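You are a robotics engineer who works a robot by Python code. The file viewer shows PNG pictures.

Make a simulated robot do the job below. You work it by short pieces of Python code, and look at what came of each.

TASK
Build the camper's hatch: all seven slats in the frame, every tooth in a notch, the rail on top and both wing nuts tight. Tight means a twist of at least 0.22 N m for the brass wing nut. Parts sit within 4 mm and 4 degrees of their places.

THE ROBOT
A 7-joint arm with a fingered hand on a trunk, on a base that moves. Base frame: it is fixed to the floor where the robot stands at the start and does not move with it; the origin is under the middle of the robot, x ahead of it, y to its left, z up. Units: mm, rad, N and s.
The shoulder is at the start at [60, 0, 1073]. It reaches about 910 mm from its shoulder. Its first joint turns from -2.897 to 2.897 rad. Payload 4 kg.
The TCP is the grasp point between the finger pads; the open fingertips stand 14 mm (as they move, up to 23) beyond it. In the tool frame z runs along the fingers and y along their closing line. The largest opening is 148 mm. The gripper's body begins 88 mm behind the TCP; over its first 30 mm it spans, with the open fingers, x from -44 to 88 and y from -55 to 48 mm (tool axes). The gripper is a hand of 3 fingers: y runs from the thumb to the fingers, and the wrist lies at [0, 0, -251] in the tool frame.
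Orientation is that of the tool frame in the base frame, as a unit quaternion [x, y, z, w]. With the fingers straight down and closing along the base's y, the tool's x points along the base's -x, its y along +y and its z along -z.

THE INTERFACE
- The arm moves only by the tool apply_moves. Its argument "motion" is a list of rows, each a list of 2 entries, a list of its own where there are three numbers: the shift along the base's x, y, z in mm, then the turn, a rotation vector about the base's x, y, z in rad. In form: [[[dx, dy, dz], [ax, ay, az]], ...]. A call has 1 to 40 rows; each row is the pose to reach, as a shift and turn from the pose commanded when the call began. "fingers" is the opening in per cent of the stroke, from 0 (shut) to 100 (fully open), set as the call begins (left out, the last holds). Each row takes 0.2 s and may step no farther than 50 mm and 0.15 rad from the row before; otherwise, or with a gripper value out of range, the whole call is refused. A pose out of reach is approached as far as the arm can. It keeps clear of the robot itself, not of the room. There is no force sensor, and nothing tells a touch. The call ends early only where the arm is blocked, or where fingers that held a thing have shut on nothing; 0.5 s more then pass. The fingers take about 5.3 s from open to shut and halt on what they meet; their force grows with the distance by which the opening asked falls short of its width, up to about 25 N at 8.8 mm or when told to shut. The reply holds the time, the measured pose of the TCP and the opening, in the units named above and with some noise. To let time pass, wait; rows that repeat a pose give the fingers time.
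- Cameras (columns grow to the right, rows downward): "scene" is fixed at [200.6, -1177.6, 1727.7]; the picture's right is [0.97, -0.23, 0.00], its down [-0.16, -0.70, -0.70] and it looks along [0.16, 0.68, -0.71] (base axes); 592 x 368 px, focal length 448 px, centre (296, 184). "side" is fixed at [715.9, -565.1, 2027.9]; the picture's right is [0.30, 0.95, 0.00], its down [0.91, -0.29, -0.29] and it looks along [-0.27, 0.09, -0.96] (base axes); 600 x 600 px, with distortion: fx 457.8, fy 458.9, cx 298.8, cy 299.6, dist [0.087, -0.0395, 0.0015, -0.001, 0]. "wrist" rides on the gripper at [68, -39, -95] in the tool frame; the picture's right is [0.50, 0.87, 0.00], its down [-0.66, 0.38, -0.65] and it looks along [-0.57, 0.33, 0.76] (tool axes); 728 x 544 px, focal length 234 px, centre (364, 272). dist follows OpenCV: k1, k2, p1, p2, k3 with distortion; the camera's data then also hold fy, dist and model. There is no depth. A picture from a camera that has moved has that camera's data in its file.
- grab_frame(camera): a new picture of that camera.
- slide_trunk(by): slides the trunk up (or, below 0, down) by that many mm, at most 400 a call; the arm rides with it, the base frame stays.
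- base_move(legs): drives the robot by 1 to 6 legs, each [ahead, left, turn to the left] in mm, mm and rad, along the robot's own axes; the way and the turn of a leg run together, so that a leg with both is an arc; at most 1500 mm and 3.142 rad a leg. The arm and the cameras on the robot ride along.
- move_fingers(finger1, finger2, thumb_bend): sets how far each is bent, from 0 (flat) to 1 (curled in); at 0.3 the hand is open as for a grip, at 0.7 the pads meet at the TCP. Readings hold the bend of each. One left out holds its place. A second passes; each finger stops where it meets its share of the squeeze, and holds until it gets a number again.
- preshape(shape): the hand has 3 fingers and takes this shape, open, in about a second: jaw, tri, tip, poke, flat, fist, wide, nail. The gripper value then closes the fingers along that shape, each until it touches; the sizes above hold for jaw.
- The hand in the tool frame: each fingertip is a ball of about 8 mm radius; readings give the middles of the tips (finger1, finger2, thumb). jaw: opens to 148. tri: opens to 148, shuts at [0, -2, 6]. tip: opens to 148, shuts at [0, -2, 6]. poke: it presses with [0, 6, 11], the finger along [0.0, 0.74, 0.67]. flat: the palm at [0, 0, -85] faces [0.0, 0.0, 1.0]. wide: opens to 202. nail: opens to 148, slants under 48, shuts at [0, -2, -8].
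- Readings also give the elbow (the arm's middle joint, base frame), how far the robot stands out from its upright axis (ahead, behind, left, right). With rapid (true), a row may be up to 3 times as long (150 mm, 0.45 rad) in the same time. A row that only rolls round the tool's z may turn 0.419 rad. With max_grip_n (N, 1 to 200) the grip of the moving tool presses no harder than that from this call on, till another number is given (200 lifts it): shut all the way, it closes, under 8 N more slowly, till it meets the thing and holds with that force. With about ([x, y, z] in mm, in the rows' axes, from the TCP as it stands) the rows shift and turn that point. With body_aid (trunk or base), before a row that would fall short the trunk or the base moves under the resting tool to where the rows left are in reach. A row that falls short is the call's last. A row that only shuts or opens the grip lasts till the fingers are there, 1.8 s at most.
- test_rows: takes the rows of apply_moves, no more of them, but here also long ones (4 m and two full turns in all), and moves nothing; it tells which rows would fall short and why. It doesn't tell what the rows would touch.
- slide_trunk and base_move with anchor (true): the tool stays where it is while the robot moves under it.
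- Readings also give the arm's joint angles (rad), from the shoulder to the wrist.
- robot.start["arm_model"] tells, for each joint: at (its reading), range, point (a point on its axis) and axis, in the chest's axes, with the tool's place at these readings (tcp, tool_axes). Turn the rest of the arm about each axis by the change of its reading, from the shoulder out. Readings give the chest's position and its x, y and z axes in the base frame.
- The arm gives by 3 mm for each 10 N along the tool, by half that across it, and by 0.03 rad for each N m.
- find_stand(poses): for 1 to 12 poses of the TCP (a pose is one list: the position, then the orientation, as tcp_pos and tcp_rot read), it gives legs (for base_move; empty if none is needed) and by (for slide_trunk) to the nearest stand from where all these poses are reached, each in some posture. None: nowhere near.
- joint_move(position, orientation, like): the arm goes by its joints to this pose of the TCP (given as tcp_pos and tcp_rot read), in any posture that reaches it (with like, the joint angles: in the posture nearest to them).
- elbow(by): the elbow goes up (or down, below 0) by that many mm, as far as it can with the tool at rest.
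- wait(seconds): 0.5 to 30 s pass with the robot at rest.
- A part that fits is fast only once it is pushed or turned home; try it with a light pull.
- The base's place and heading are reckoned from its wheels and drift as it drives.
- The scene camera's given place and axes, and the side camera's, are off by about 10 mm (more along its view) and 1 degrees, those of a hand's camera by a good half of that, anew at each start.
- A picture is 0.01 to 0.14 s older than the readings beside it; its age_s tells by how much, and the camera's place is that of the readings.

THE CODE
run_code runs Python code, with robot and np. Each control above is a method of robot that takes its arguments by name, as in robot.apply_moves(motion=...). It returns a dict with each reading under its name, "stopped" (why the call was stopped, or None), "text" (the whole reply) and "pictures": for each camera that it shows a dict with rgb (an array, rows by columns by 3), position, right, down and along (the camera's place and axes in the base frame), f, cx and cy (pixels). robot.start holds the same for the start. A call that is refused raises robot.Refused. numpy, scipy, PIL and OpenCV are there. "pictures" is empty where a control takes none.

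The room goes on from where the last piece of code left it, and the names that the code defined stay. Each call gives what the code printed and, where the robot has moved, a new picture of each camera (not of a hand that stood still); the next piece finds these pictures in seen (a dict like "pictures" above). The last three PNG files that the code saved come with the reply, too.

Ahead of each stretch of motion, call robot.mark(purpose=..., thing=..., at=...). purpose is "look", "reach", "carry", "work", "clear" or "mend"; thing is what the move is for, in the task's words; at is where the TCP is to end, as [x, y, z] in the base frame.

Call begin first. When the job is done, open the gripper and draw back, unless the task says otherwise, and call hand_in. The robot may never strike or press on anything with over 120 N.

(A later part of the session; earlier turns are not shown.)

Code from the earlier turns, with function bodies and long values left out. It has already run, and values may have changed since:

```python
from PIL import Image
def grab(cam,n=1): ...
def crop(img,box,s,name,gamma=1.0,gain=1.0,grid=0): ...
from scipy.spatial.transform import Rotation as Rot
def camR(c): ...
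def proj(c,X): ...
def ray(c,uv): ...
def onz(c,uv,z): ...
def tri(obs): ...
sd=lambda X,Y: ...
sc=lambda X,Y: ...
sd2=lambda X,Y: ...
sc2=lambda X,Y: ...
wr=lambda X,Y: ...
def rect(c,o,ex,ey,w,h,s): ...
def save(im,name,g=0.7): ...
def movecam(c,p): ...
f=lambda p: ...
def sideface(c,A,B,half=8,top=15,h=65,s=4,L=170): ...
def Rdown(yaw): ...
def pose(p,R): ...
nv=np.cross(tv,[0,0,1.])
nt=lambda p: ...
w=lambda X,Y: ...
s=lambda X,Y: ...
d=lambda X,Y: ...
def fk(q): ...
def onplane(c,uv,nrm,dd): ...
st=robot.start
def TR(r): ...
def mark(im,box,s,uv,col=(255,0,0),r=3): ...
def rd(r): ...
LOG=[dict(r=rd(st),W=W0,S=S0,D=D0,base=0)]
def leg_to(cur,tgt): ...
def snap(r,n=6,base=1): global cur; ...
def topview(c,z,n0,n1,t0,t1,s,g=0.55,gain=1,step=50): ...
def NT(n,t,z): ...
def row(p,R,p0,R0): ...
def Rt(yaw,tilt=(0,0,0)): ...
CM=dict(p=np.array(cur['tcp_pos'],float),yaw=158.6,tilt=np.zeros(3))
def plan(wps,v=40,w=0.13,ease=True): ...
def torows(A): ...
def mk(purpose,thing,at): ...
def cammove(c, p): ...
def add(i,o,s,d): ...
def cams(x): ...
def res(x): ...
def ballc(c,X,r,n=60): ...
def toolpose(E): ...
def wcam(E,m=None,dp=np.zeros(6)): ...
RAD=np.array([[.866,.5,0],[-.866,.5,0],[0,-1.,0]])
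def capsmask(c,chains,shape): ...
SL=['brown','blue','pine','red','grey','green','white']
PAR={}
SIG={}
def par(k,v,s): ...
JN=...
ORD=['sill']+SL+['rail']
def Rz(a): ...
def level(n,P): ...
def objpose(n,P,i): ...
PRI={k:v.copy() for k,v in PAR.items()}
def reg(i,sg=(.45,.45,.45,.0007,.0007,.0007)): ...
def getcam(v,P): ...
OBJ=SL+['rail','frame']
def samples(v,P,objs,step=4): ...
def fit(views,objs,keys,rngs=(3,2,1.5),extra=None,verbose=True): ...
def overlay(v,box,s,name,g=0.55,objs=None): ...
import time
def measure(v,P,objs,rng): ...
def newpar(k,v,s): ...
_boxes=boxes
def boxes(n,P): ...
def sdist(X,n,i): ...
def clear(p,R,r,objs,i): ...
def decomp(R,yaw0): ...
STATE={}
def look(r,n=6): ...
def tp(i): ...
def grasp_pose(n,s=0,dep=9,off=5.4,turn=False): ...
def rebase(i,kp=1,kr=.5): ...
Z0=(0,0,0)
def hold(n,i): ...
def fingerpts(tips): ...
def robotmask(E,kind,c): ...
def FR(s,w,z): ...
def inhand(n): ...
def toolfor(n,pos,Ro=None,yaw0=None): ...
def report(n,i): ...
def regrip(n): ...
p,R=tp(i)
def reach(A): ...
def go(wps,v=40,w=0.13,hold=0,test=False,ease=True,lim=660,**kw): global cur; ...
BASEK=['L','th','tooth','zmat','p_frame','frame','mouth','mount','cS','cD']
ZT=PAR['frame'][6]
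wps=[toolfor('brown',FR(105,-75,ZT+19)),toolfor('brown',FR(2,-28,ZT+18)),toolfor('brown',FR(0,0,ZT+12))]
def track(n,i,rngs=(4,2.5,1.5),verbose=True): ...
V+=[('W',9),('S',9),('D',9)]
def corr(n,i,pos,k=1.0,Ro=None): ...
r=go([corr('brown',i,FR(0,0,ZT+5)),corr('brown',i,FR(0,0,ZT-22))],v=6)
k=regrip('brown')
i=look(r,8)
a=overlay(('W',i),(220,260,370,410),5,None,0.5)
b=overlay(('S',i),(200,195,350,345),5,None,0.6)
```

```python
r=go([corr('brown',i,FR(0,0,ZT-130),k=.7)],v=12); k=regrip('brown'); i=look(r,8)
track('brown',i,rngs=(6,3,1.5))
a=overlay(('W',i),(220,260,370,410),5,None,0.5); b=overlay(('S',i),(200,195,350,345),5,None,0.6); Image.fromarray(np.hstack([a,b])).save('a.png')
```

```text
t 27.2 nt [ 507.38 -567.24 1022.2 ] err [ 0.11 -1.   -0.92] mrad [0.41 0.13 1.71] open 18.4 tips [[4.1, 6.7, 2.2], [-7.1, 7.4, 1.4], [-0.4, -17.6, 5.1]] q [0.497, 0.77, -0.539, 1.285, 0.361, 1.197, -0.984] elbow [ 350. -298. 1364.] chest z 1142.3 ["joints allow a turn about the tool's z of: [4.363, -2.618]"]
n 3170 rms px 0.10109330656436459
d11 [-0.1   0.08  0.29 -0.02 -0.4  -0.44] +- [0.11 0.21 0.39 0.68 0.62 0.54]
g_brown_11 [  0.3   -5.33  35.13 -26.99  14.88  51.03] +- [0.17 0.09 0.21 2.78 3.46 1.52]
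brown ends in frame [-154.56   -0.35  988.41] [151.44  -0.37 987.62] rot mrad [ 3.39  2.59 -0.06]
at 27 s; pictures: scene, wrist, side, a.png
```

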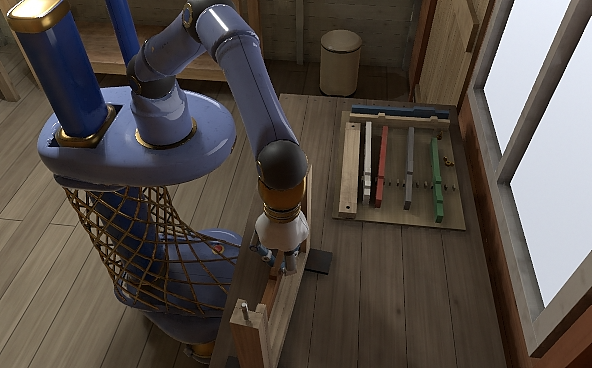

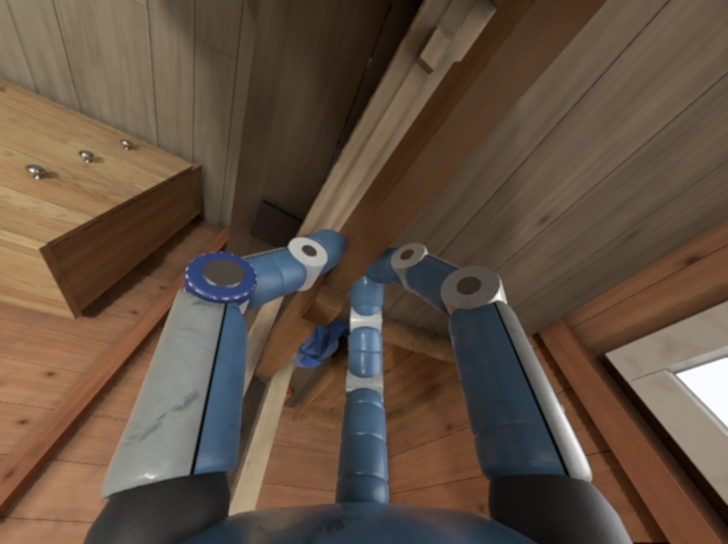

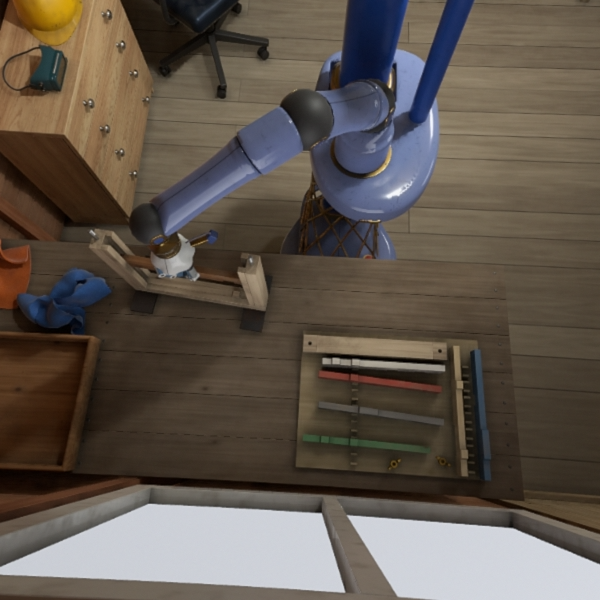

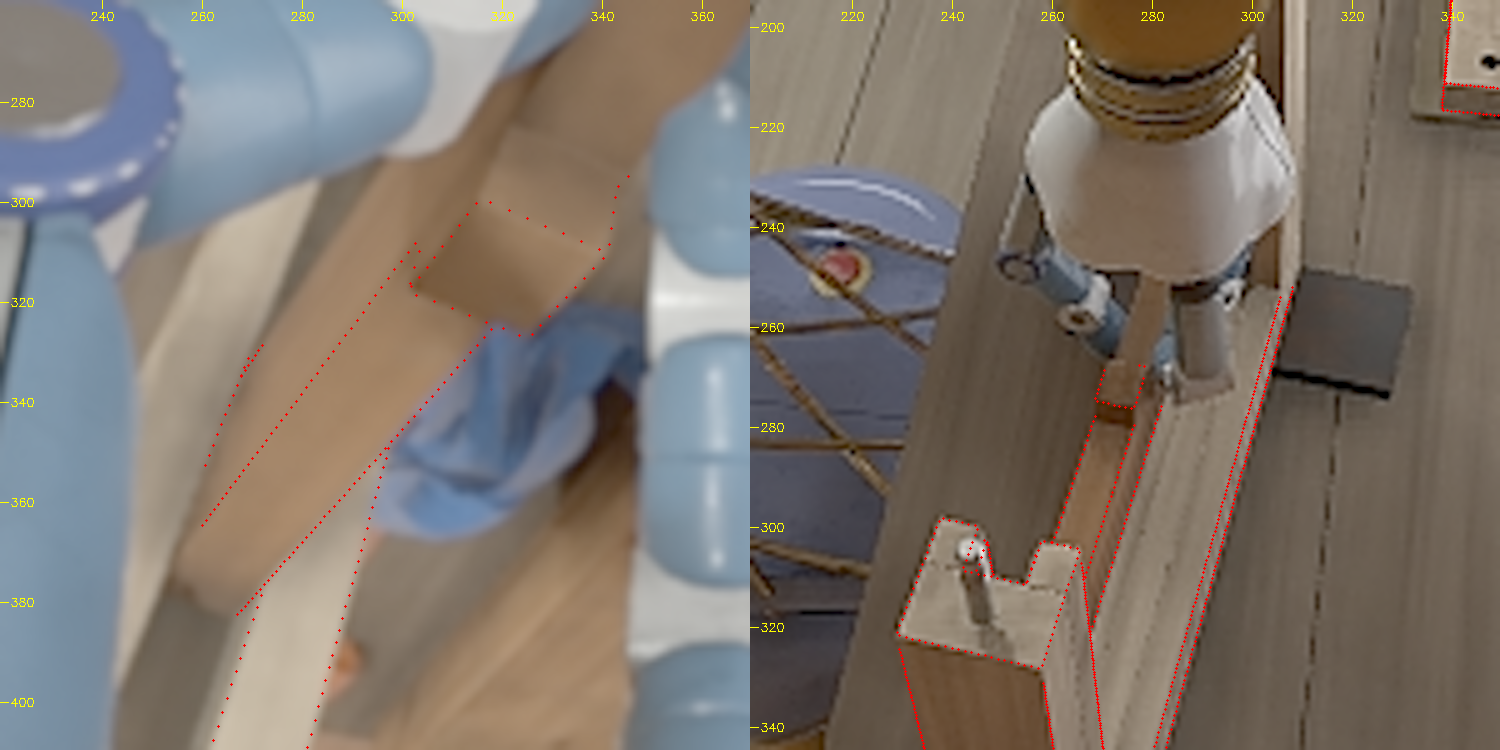

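```python
zl=level('brown',PAR)
r=go([corr('brown',i,FR(0,0,zl-1),k=.7)],v=14); k=regrip('brown'); i=look(r,8)
track('brown',i,rngs=(6,3,1.5)); print(zl)
overlay(('W',i),(200,0,620,420),2.5,'a.png',0.5)
```

```text
t 29.7 nt [ 506.51 -564.36  901.1 ] err [0.3  0.75 2.99] mrad [-2.16  3.28 -1.13] open 18.5 tips [[4.1, 6.7, 2.2], [-6.4, 7.1, 1.5], [-0.4, -17.6, 5.1]] q [0.517, 0.934, -0.482, 1.386, 0.442, 0.941, -1.033] elbow [ 381. -315. 1317.] chest z 1143.3 ["joints allow a turn about the tool's z of: [4.363, -2.793]"]
n 3123 rms px 0.0998614197413285
d12 [-0.29  0.3   0.    0.05  0.19  0.4 ] +- [0.15 0.32 0.42 0.69 0.65 0.51]
g_brown_12 [  0.36  -5.24  34.84 -21.88  17.15  51.95] +- [0.25 0.12 0.22 3.01 2.41 1.17]
brown ends in frame [-152.22    0.83  867.86] [153.78   0.24 867.04] rot mrad [ 7.08  2.67 -1.96]
864.030446245055
at 30 s; pictures: scene, wrist, side, a.png
```

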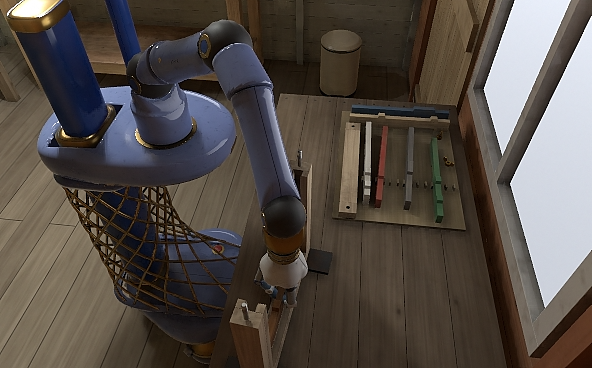

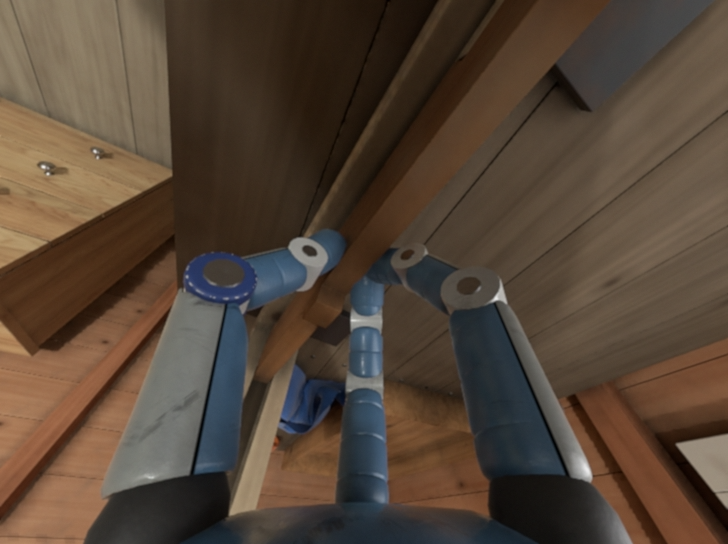

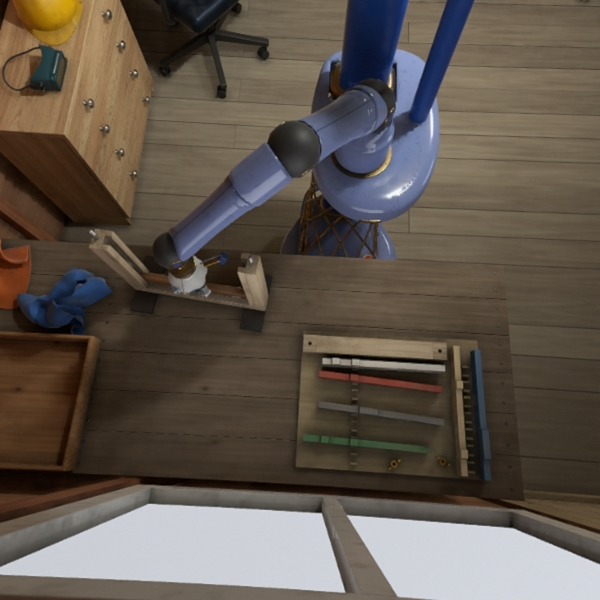

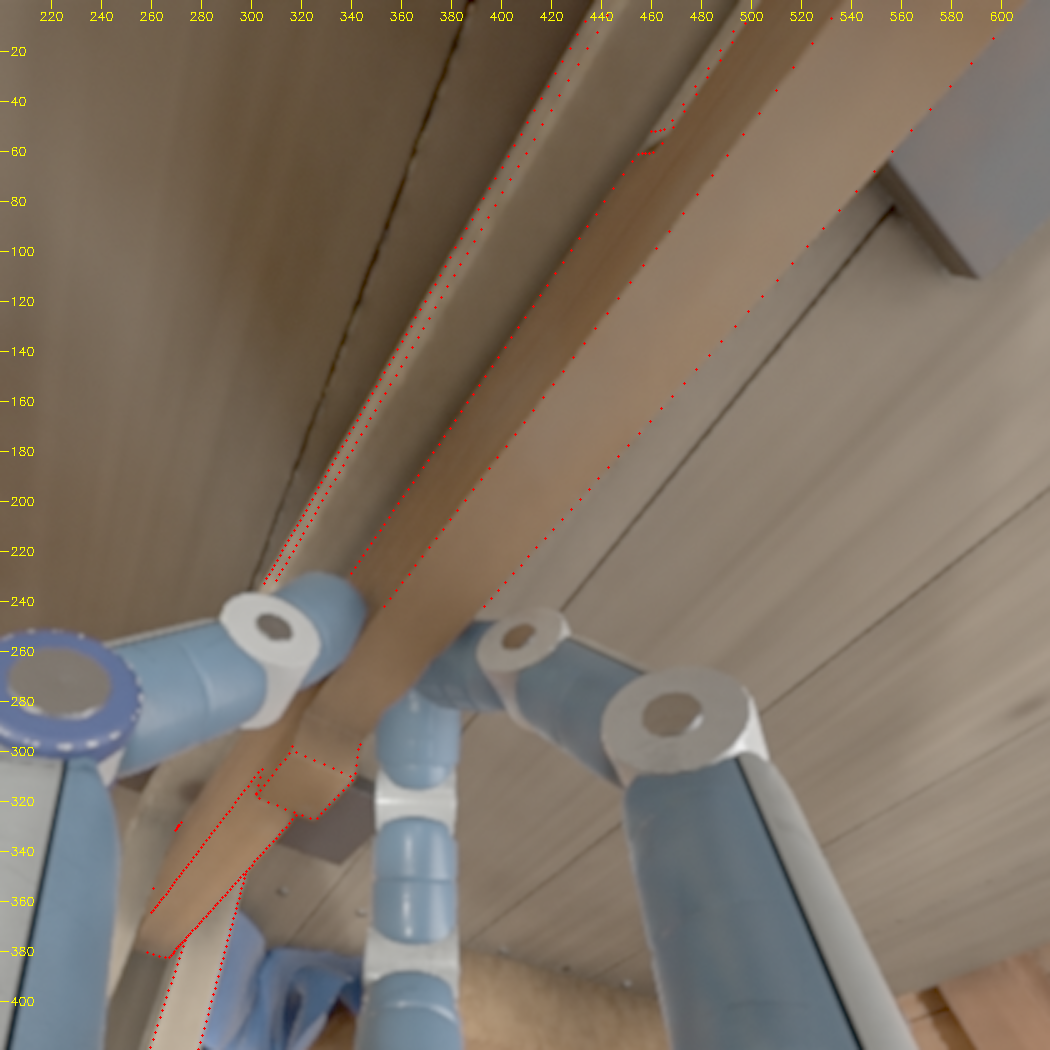

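```python
newpar('strip',[3.4],1); newpar('stud',[167,1157],[1.5,2])
def boxes(n,P):
    if n=='frame':
        th=P['th'][0]/2; tH=P['tooth'][0]; a,b,c,g,hw,zs,zt,zb=P['frame']; z1=zs+P['strip'][0]; B=[[-c,c,-hw,hw,zb,zs],[-b,b,-th,th,zs,z1]]; cc,ww=P['j_sill']; B.append([cc-ww/2,cc+ww/2,-th,th,z1,z1+tH])
        for g,b,z0,z1 in((g,b,zs,zt-8),(*P['mouth'],zt-8,zt)):
            B+=[[b,c,-hw,hw,z0,z1],[a,b,g,hw,z0,z1],[a,b,-hw,-g,z0,z1],[-c,-b,-hw,hw,z0,z1],[-b,-a,g,hw,z0,z1],[-b,-a,-hw,-g,z0,z1]]
        return np.array(B)
    return _boxes(n,P)
def level(n,P): return P['frame'][5]+P['strip'][0]+sum(P['h_'+k][0] for k in ORD[1:ORD.index(n)])
def placed(n): STATE[n]='in'; newpar('in_'+n,[0,0,0],[1,.7,.004])
def pathclear(wps,r=25,held=None,skip=(),v=8):
    A=plan(wps,v,.04,False); LOG.append(dict(state=dict(STATE))); res={}
    try:
        F=fingerpts(RAD*r+[0,0,6]); ch=[(f,[12,12,10,8]) for f in F]+[(np.array([[0,0,-115],[0,0,-170],[0,0,-251.]]),[56,50,55]),(np.array([[30,-17,-130],[75,-43,-110.]]),[12,24])]
        Xs=[];rs=[]
        for c_,r_ in ch:
            for j in range(len(c_)-1):
                for a in np.linspace(0,1,6): Xs.append(c_[j]*(1-a)+c_[j+1]*a); rs.append(r_[j]*(1-a)+r_[j+1]*a)
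        if held:
            gp,gR=inhand(held); L_,t_=(PAR['rail'] if held=='rail' else (153,7.3))
            for s in np.linspace(-L_,L_,60):
                for y in np.linspace(-t_,t_,2 if held!='rail' else 6):
                    for z in (0,PAR['h_'+held][0]): Xs.append(gp+gR@[s,y,z]); rs.append(0)
        Xs=np.array(Xs); sh=np.array(cur['chest position'])+60*np.array(cur['chest axes'][0]); u=np.linspace(0,.7,12)[:,None]; rs=np.r_[rs,[55]*12]
        for j,a in enumerate(A):
            R=Rt(a[3],a[4:]); w_=a[:3]-251*R[:,2]; X=np.vstack([a[:3]+Xs@R.T,w_*(1-u)+(sh+[0,0,150])*u])
            ds={n:(sdist(X,n,len(LOG)-1)-rs).min() for n in OBJ if n!=held and n not in skip}
            for sg in(-1,1):
                c_=FR(sg*167,0,0); ds['stud%d'%sg]=(np.hypot(np.maximum(np.linalg.norm((X-c_)[:,:2],axis=1)-4,0),np.maximum(np.maximum(X[:,2]-1157,1118-X[:,2]),0))-rs).min()
            for n,d in ds.items():
                if d<res.get(n,(40,))[0]: res[n]=(round(float(d),1),round((j+1)/len(A),2))
    finally: LOG.pop()
    print('clear',res,'reach',reach(A).max().round(1)); return res
def leaned(n,s,dep,deg,off=5.1):
    # grip with the hand leaning along the slat, wrist toward the slat's minus end
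    pb,Rb=objpose(n,PAR,0); return (pb+Rb@[s,-off,PAR['h_'+n][0]-dep]-6*Rt(0,-np.radians(deg)*Rb[:,1])[:,2],np.degrees(PAR['p_'+n][2]),-np.radians(deg)*Rb[:,1])
V+=[('W',11),('W',12)]
G=leaned('blue',-12,12.5,13.4); print(nt(G[0]),G[1:],Rt(*G[1:])[:,2]@nv)
up=lambda G,d:(G[0]+[0,0,d],G[1],G[2])
yF=np.degrees(PAR['p_frame'][2])
placed('brown')
wps=[(CM['p']+[0,0,45],None,None),(FR(15,-85,1030),yF,Z0),(FR(160,-140,1070),50,Z0),(NT(710,-80,1040),10,G[2]*.5),up(G,75),up(G,32)]
pathclear(wps,28); ok=go(wps+[G],test=True)
if ok:
    mk('clear','brown slat',wps[0][0]); r=go([(CM['p']+[0,0,2],None,None)],fingers=28,hold=2); i=look(r)
```

```text
[766.2  155.27 855.99] (np.float64(-20.533601357395845), array([-0.08, -0.22, -0.  ])) 0.23174556990297202
clear {'brown': (3.6, 0.01), 'frame': (26.1, 0.01), 'blue': (10.2, 1.0), 'pine': (16.4, 1.0)} reach 651.3
28 reach 652.0 every row is in reach
fingertips at the last pose, as now bent (base frame): [[773.0, -135.0, 855.0], [764.0, -131.0, 853.0], [779.0, -110.0, 851.0]]
t 30.8 nt [ 507.73 -565.61  899.1 ] err [ 1.   -0.85 -1.01] mrad [-2.16  3.28 -1.13] open 40.9 tips [[19.5, 14.4, 5.2], [-18.7, 12.3, 3.7], [-0.1, -30.1, 5.0]] q [0.52, 0.939, -0.48, 1.382, 0.442, 0.941, -1.033] elbow [ 379. -320. 1313.] chest z 1142.3 ["joints allow a turn about the tool's z of: [4.363, -2.793]"]
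at 31 s; pictures: scene, wrist, side
```

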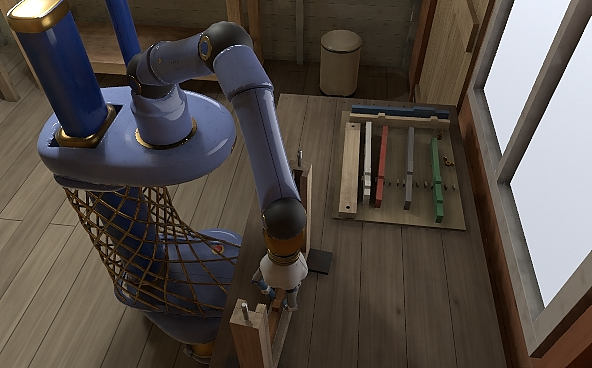

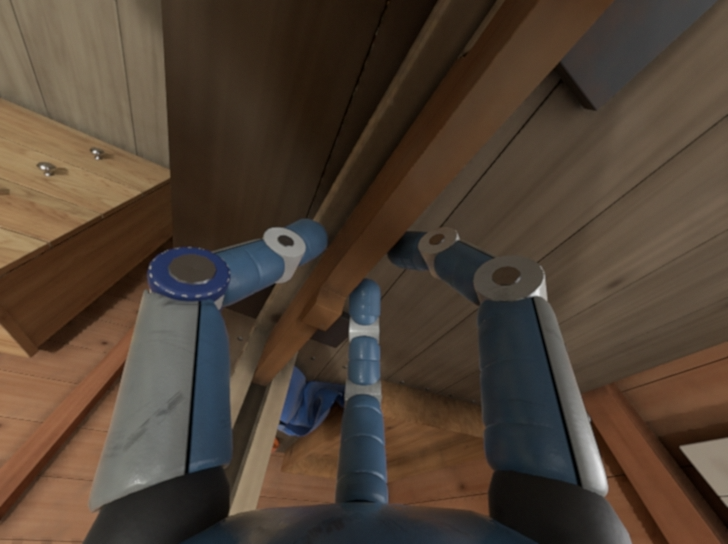

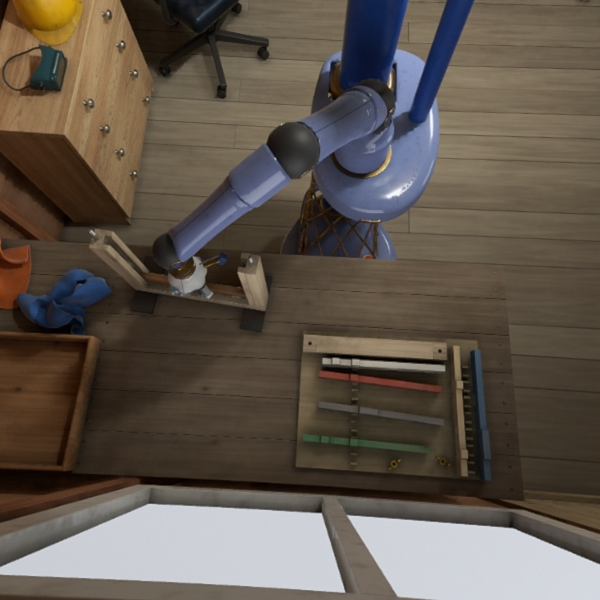

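```python
mk('reach','blue slat',G[0])
r=go(wps,v=38); i=look(r)
fit([('W',i),('S',i),('D',i)],OBJ,['d%d'%i,'in_brown','strip'],rngs=(4,2,1.5))
p,R=tp(i); y,t=decomp(R,G[1]); print(nt(p-G[0]),y-G[1],1000*(t-G[2]))
overlay(('W',i),(100,0,728,420),2,'a.png',0.5); overlay(('S',i),(210,135,350,368),5,'b.png',0.6)
```

```text
t 37.0 nt [767.53 153.11 887.2 ] err [ 0.47 -2.5  -0.79] mrad [ 5.96  0.48 -1.41] open 42.3 tips [[24.3, 15.1, 6.1], [-24.8, 15.5, 6.1], [-0.2, -28.8, 6.1]] q [-0.707, 1.349, -0.714, 0.637, 0.658, 1.082, 1.871] elbow [ 410.   39. 1191.] chest z 1142.7 ["joints allow a turn about the tool's z of: [1.222, -5.236]"]
n 3854 rms px 0.11693060912449818
d14 [ 0.27 -0.79  0.16  0.01  0.18  0.18] +- [0.08 0.06 0.09 0.51 0.5  0.34]
in_brown [ 0.46  0.41 -0.21] +- [0.69 0.26 2.51]
strip [4.03] +- [0.8]
[ 0.55 -2.91 31.83] -0.03412845617980764 [5.07 0.24 0.  ]
at 37 s; pictures: scene, wrist, side, a.png, b.png
```

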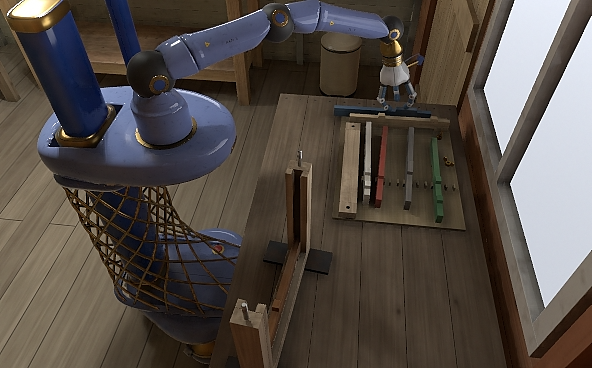

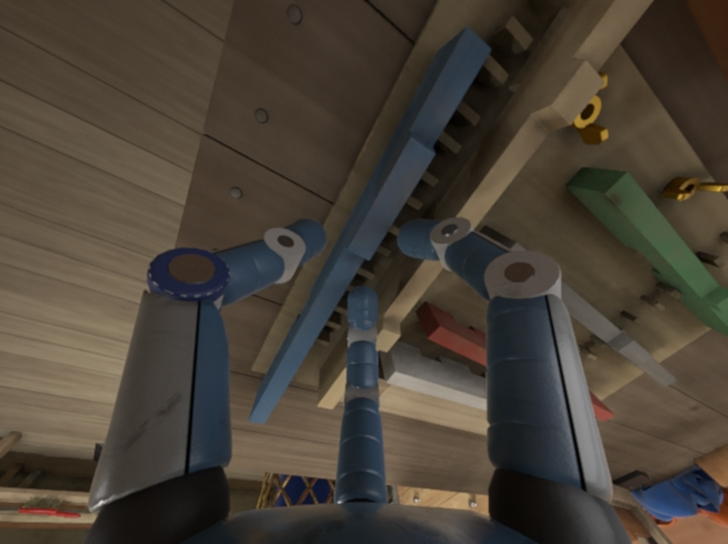

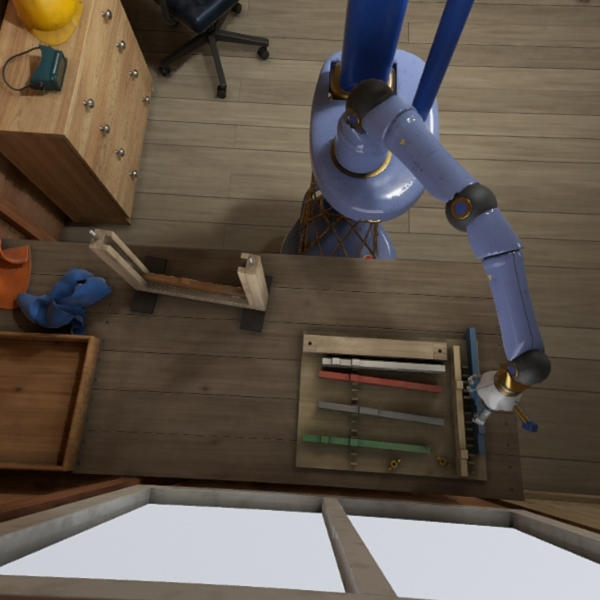

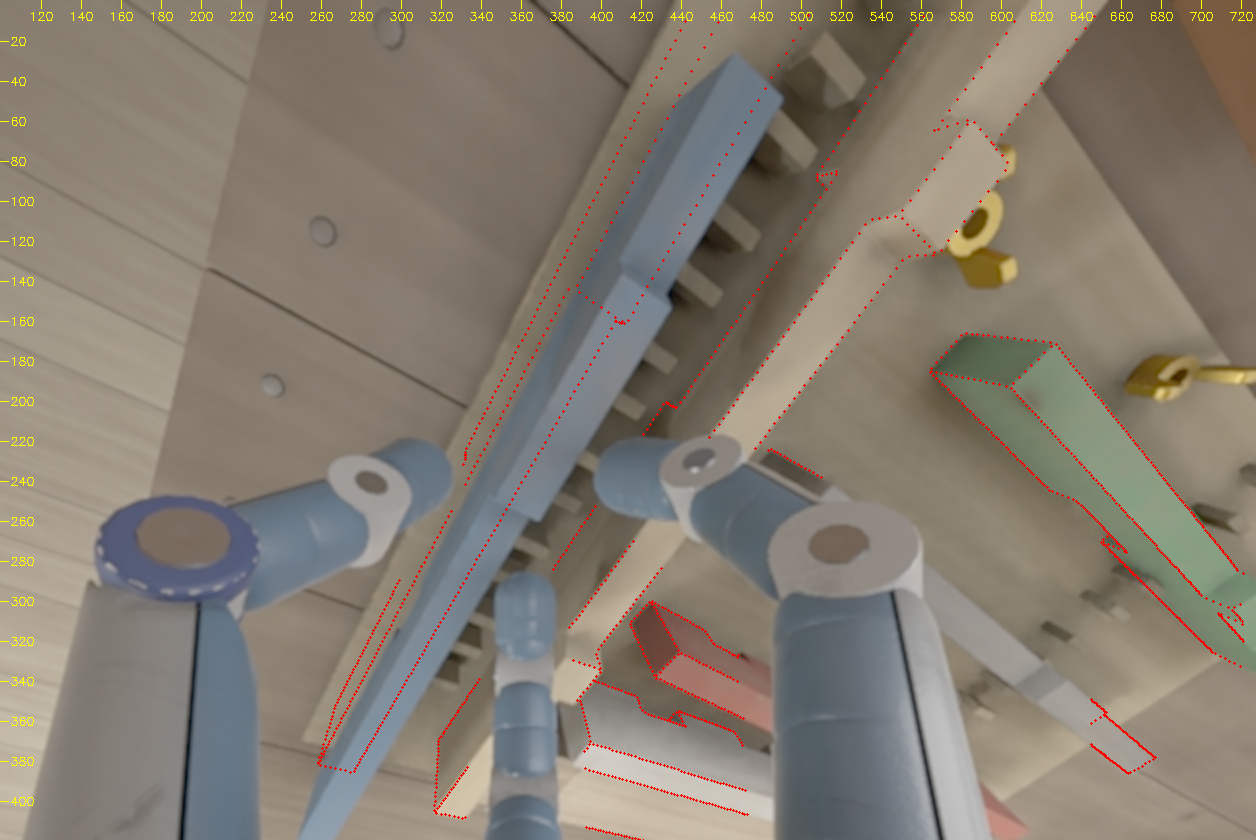

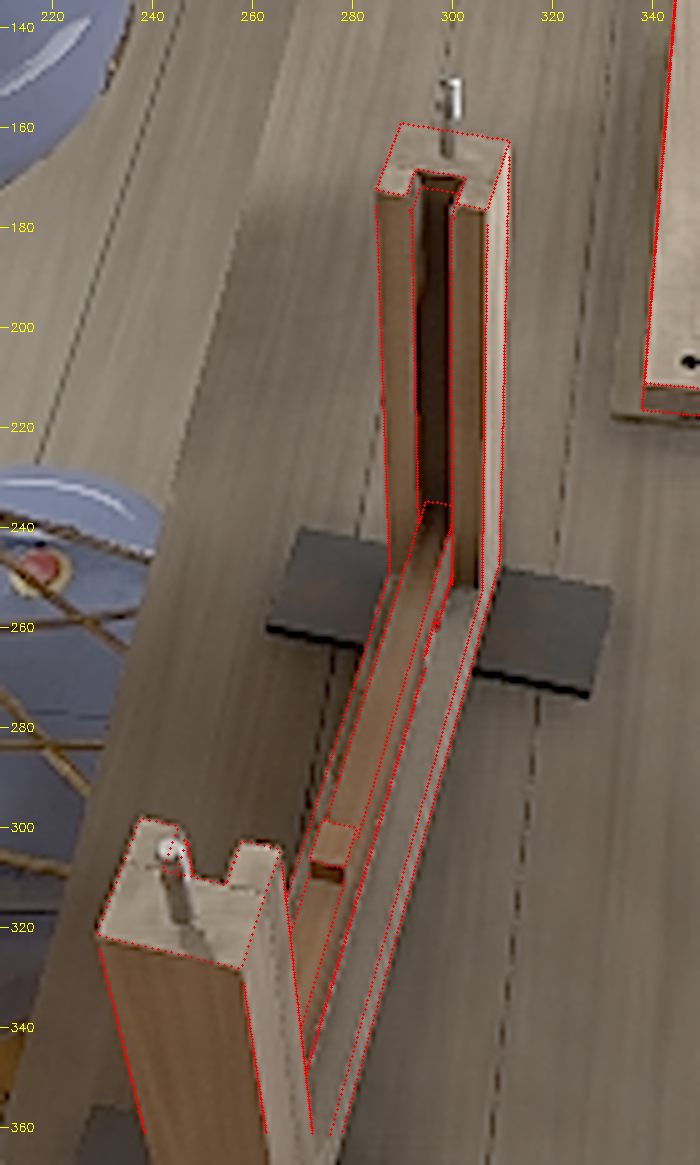

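```python
c=getcam(('W',i),PAR); zt_=PAR['zmat'][0]+PAR['h_blue'][0]
B=onz(c,(479,38),zt_); A=onz(c,(258,422),zt_); print(nt(A),nt(B),np.linalg.norm(A-B))
newpar('p_blue2',[*((A+B)/2)[:2],np.arctan2(*(B-A)[1::-1])],[4,4,.02]); STATE['blue']='p_blue2'; LOG[i]['state']['blue']='p_blue2'
fit([('W',i),('S',i),('D',i)],OBJ,['d%d'%i,'p_blue2'],rngs=(4,2,1.5))
V+=[('W',i),('S',i),('D',i)]
def globalfit(extra=(),rngs=(1.5,)):
    ids=sorted({v[1] for v in V}); ks=BASEK+['strip']+['p_'+n for n in SL+['rail']]+['h_'+n for n in SL+['rail']]+['j_'+n for n in JN]+['d%d'%a for a in ids]
    for a in ids:
        for n,s in LOG[a].get('state',{}).items():
            s='in_'+n if s=='in' else s
            if s in PAR and s not in ks: ks.append(s)
    fit(V,OBJ,ks+list(extra),rngs=rngs,verbose=False)
    for a in BASEK+['strip']+list(extra): print(a,PAR[a]*np.where(SIG[a]<.2,1000,1))
    print([(n,PAR['h_'+n][0].round(1)) for n in SL+['rail']])
t0=time.time(); globalfit(); print(time.time()-t0)
print(nt(np.r_[PAR['p_blue2'][:2]-PAR['p_blue'][:2],0]))
Wn=grab('wrist',4); print(np.abs(Wn['rgb']-LOG[i]['W']['rgb']).mean())
overlay(('W',i),(100,0,728,440),2,'a.png',0.5)
crop(LOG[i]['W']['rgb'],(555,60,728,220),7,'b.png',0.6,grid=20)
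```

```text
[571.88 150.42 862.66] [876.24 153.55 862.66] 304.3722755809216
n 4209 rms px 0.10950031011696264
d14 [ 0.27 -0.79  0.15 -0.05  0.16  0.17] +- [0.08 0.06 0.08 0.46 0.48 0.34]
p_blue2 [ 730.25 -114.27 -356.97] +- [0.12 0.07 0.48]
L [306.36]
th [14.67]
tooth [ 9.   10.03  4.26]
zmat [831.05]
p_frame [ 266.75 -706.31 1085.06]
frame [ 140.24  154.11  179.73    8.     22.34  863.86 1118.2   833.  ]
mouth [  9.98 155.33]
mount [ 0.41 -1.53  2.86 -6.57  3.75 -3.35]
cS [-10.86   0.25  -7.69  -8.49   4.01  15.6 ]
cD [-6.71 -0.19 -2.21  3.77  0.18  7.28]
strip [3.]
[('brown', np.float64(39.5)), ('blue', np.float64(31.6)), ('pine', np.float64(37.5)), ('red', np.float64(33.5)), ('grey', np.float64(35.3)), ('green', np.float64(29.4)), ('white', np.float64(39.5)), ('rail', np.float64(21.5))]
26.491470098495483
[-56.3   -8.11   0.  ]
2.2710867
at 37 s; pictures: a.png, b.png
```

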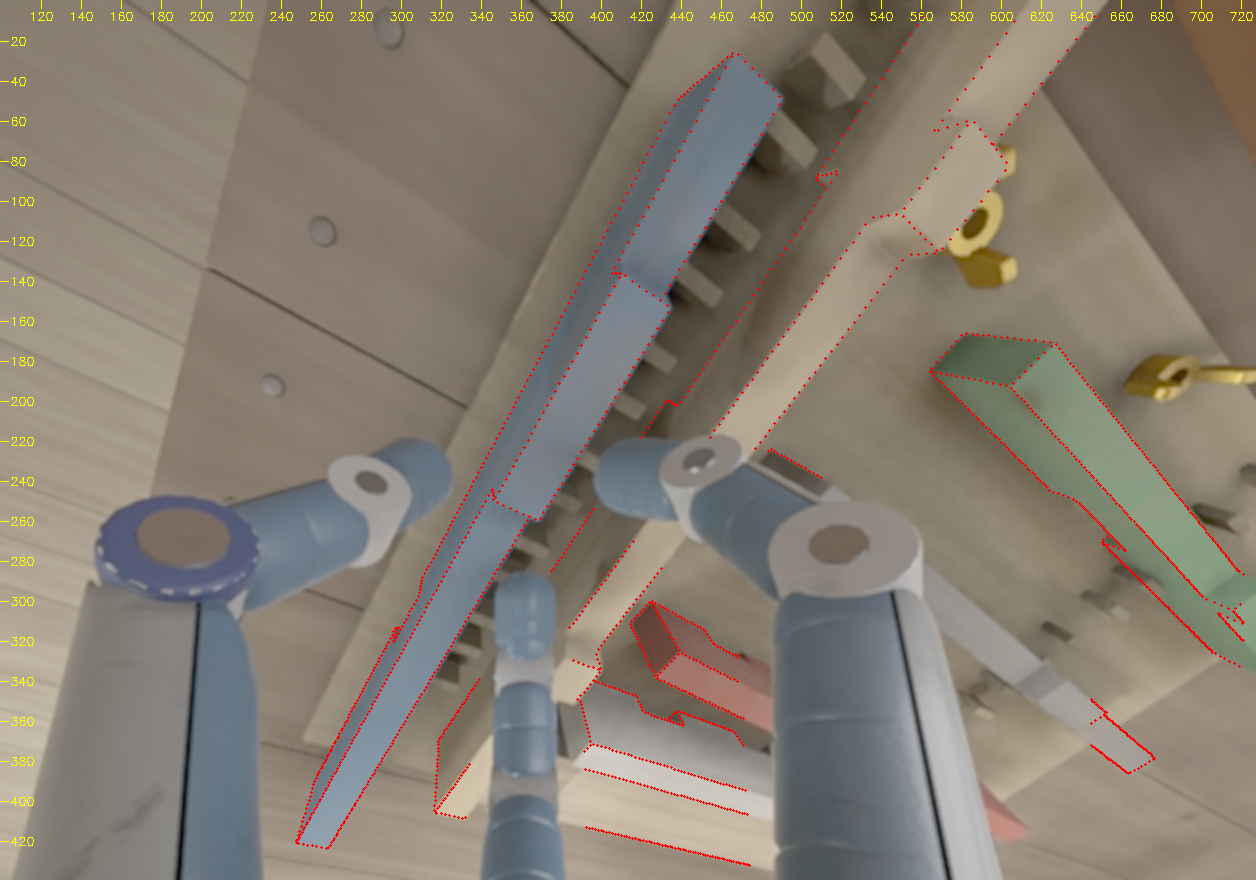

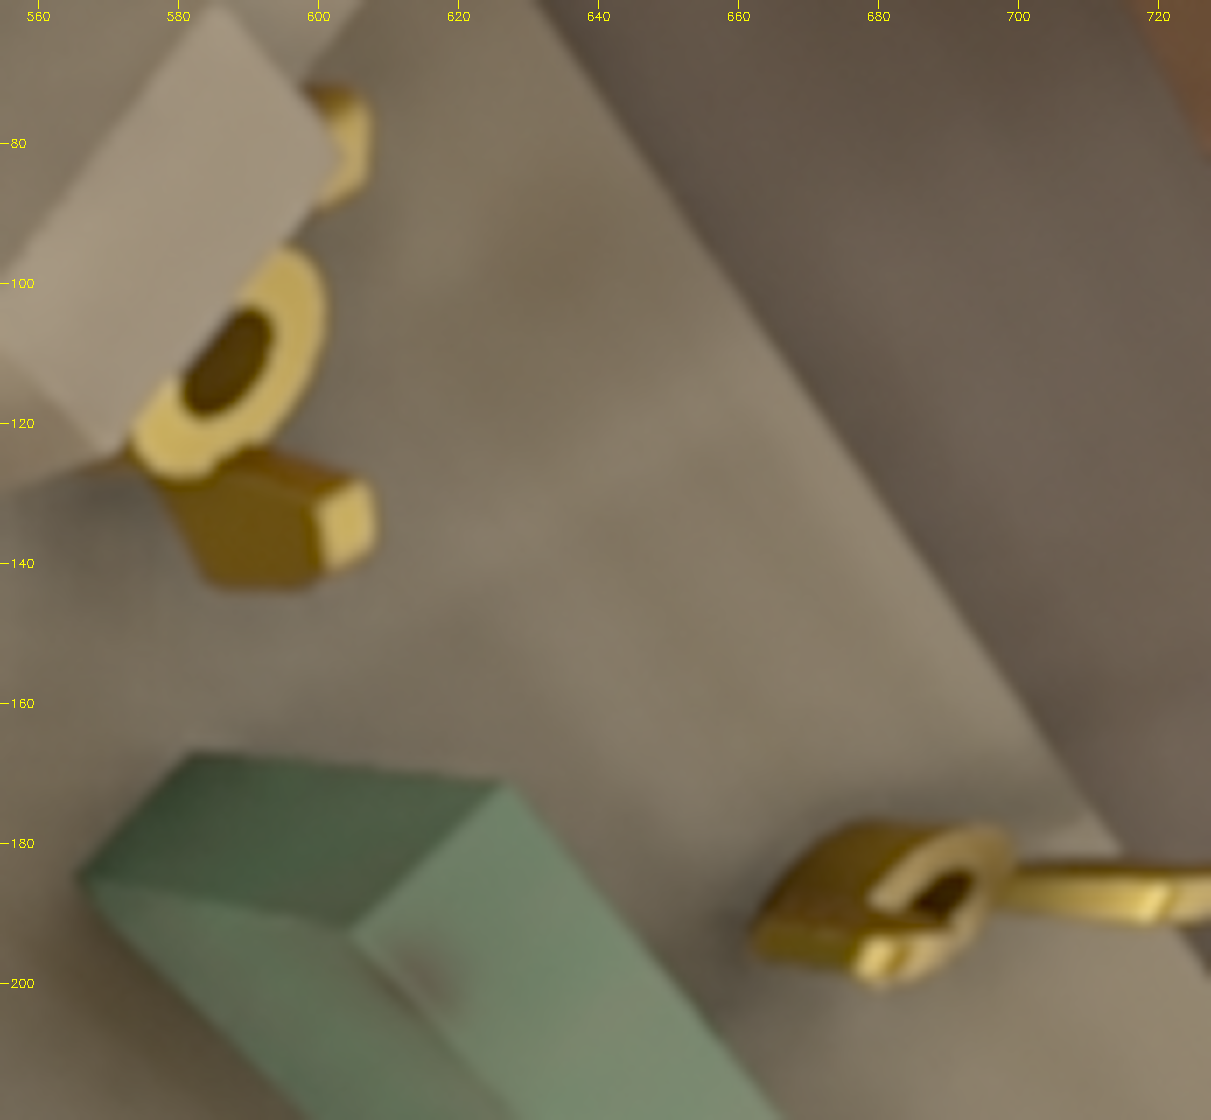

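```python
c=getcam(('W',i),PAR); c3=getcam(('W',3),PAR)
Image.fromarray(np.hstack([topview(cc,z,650,930,110,170,4,step=10) for z in (843,847) for cc in (c,c3)])).save('a.png')
crop(c['rgb'],(440,0,560,140),8,'b.png',0.5,grid=10)
c7=getcam(('W',7),PAR); c5=getcam(('W',5),PAR); c4=getcam(('W',4),PAR)
Image.fromarray(np.hstack([topview(cc,z,650,780,-185,-135,4.5,step=10) for z in (843,847) for cc in (c4,c5,c7)])).save('c.png')
```

```text
at 37 s; pictures: a.png, b.png, c.png
```

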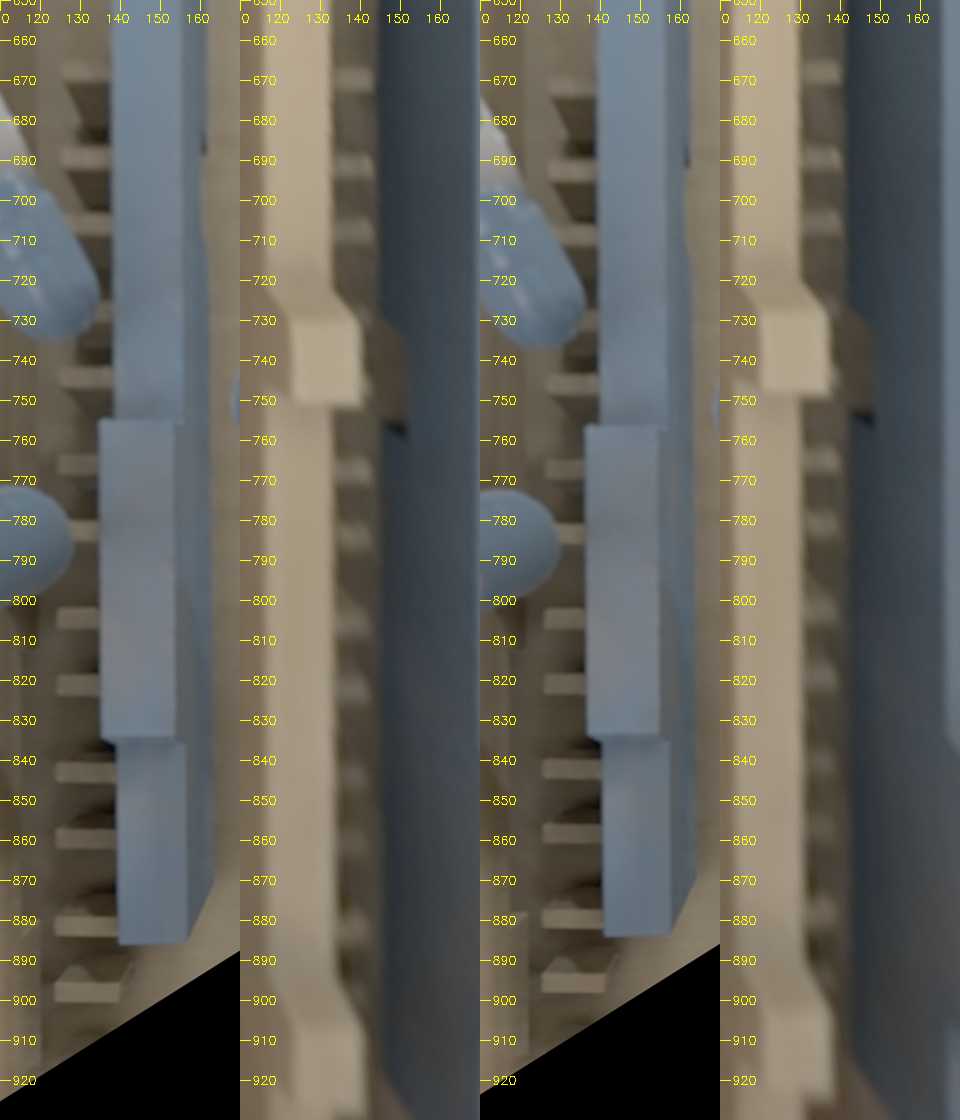

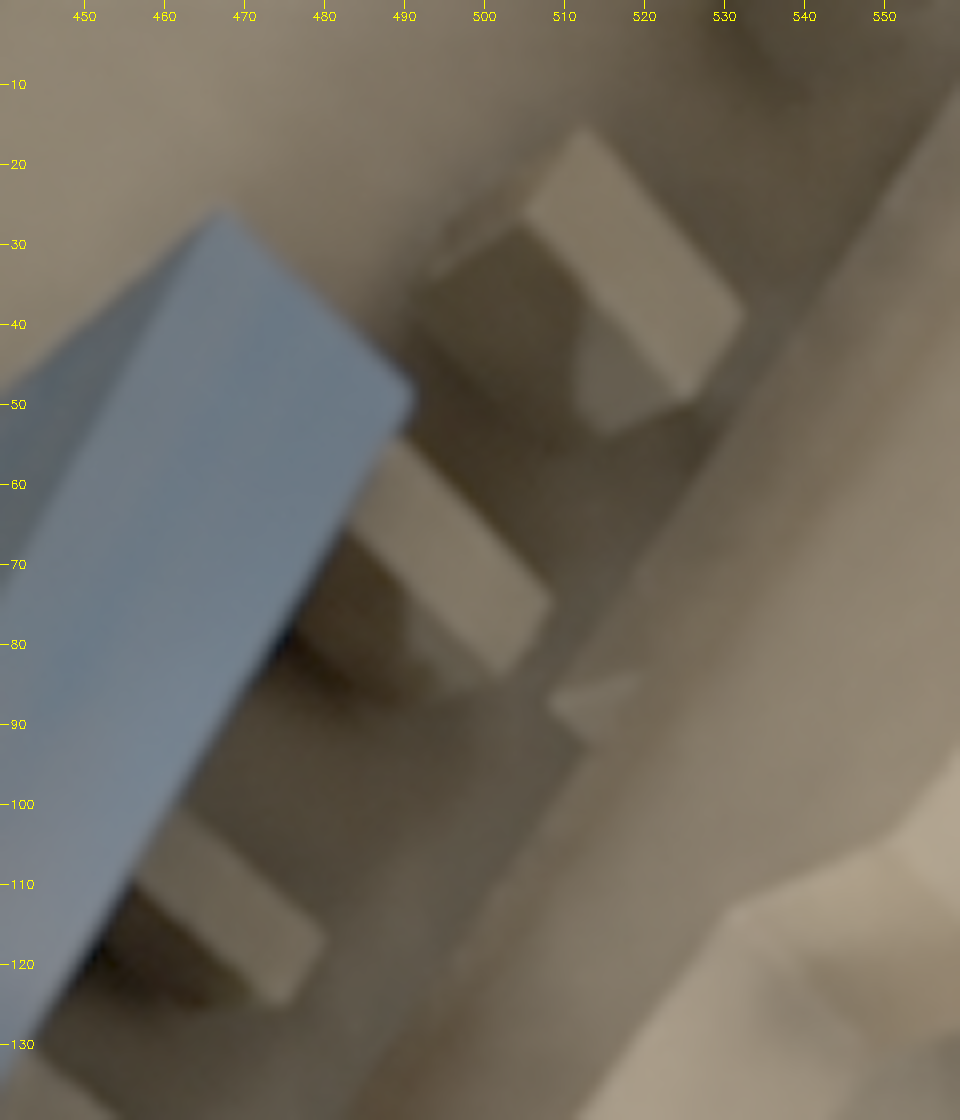

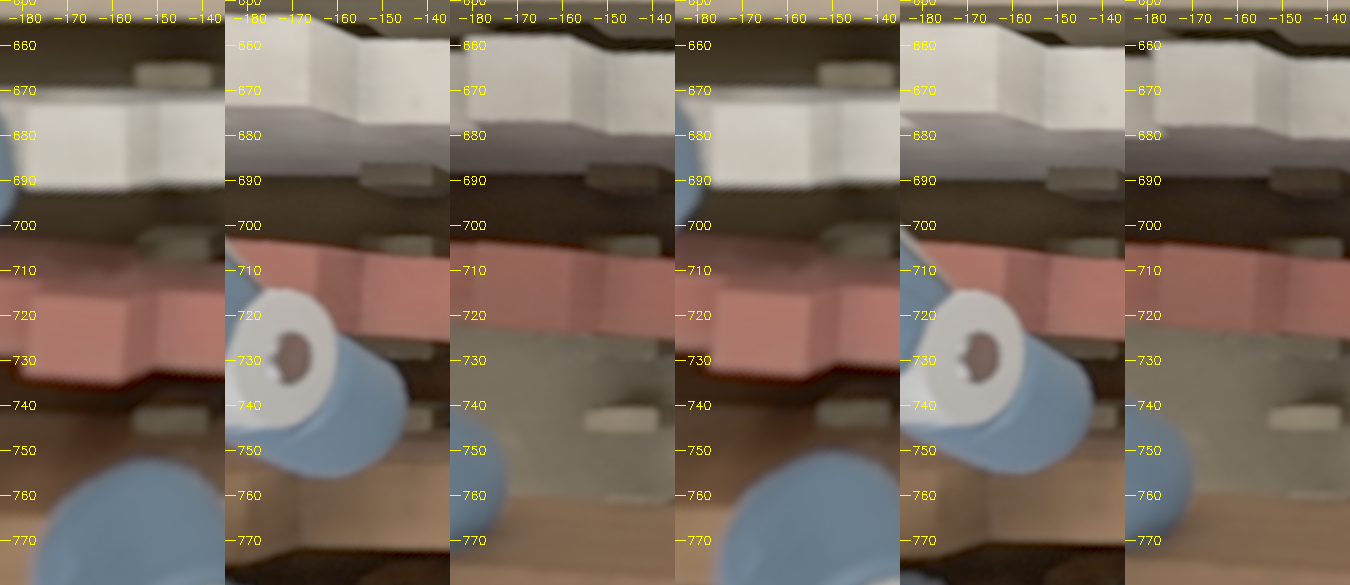

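```python
def leaned(n,s,dep,deg,off=5.1):
    pb,Rb=objpose(n,PAR,len(LOG)-1); tl=-np.radians(deg)*Rb[:,1]
    return (pb+Rb@[s,-off,PAR['h_'+n][0]-dep]-6*Rt(0,tl)[:,2],np.degrees(np.arctan2(Rb[1,0],Rb[0,0])),tl)
def cmdfor(G,i,k=.7):
    p,R=tp(i); y,t=decomp(R,CM['yaw']); c=LOG[i]['cm']; return (G[0]+k*(c['p']-p),G[1]+k*(float(c['yaw'])-y),np.array(G[2])+k*(c['tilt']-t))
G=leaned('blue',-4,9,2); print(nt(G[0])); Gc=cmdfor(G,i)
wps=[up(Gc,27),Gc]; pathclear([up(G,27),G],29)
mk('reach','blue slat',G[0])
r=go(wps,v=15)
r=go([Gc],fingers=10,hold=1); i=look(r); fit([('W',i)],[n for n in OBJ if n!='blue'],['d%d'%i],rngs=(3,1.5),verbose=False); print(nt(tp(i)[0]-G[0]))
mk('carry','blue slat',FR(0,0,935))
r=go([up(Gc,60)],v=15); hold('blue',i); i=look(r); track('blue',i,(5,3,1.5)); print(PRI['g_blue'])
overlay(('W',i),(200,0,620,420),2,'a.png',0.5)
```

```text
[718.73 147.73 859.68]
clear {'blue': (4.3, 1.0), 'pine': (3.6, 1.0)} reach 649.7
t 38.9 nt [719.36 150.12 860.6 ] err [0.81 0.36 0.68] mrad [-0.07  1.15 -4.18] open 42.3 tips [[24.3, 15.1, 6.1], [-24.8, 15.5, 6.1], [-0.2, -28.8, 6.1]] q [-0.684, 1.375, -0.653, 0.625, 0.661, 1.236, 1.864] elbow [ 412.   35. 1181.] chest z 1142.7 ["joints allow a turn about the tool's z of: [1.222, -5.061]"]
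t 40.2 nt [719.55 150.19 860.5 ] err [1.01 0.36 0.58] mrad [-0.07  1.15 -4.18] open 20.4 tips [[6.0, 5.8, 1.5], [-5.2, 7.9, 0.8], [-0.8, -18.0, 5.0]] q [-0.684, 1.375, -0.653, 0.625, 0.661, 1.236, 1.864] elbow [ 412.   35. 1181.] chest z 1142.7 ["joints allow a turn about the tool's z of: [1.222, -5.061]"]
[-0.58  1.11  0.48]
t 41.9 nt [718.07 149.84 919.7 ] err [-0.49  0.56 -0.22] mrad [-0.07  1.15 -4.18] open 19.7 tips [[6.0, 5.8, 1.5], [-5.1, 7.0, 1.8], [-0.8, -18.0, 5.0]] q [-0.686, 1.283, -0.66, 0.621, 0.632, 1.325, 1.873] elbow [ 409.   32. 1211.] chest z 1142.7 ["joints allow a turn about the tool's z of: [1.222, -5.061]"]
n 3942 rms px 0.10535737846128872
d16 [-0.14 -0.02 -0.45  0.7   0.52 -0.06] +- [0.08 0.08 0.14 0.54 0.55 0.37]
g_blue [  3.81  -4.54  28.74 -67.73 -13.22  -8.44] +- [0.15 0.07 0.22 1.97 1.67 0.59]
blue ends in frame [720.5   18.64 893.47] [ 761.86 -284.52  889.57] rot mrad [  -46.84    59.37 -1434.17]
[ 3.77 -4.09 29.24  0.    0.    0.  ]
at 42 s; pictures: scene, wrist, side, a.png
```

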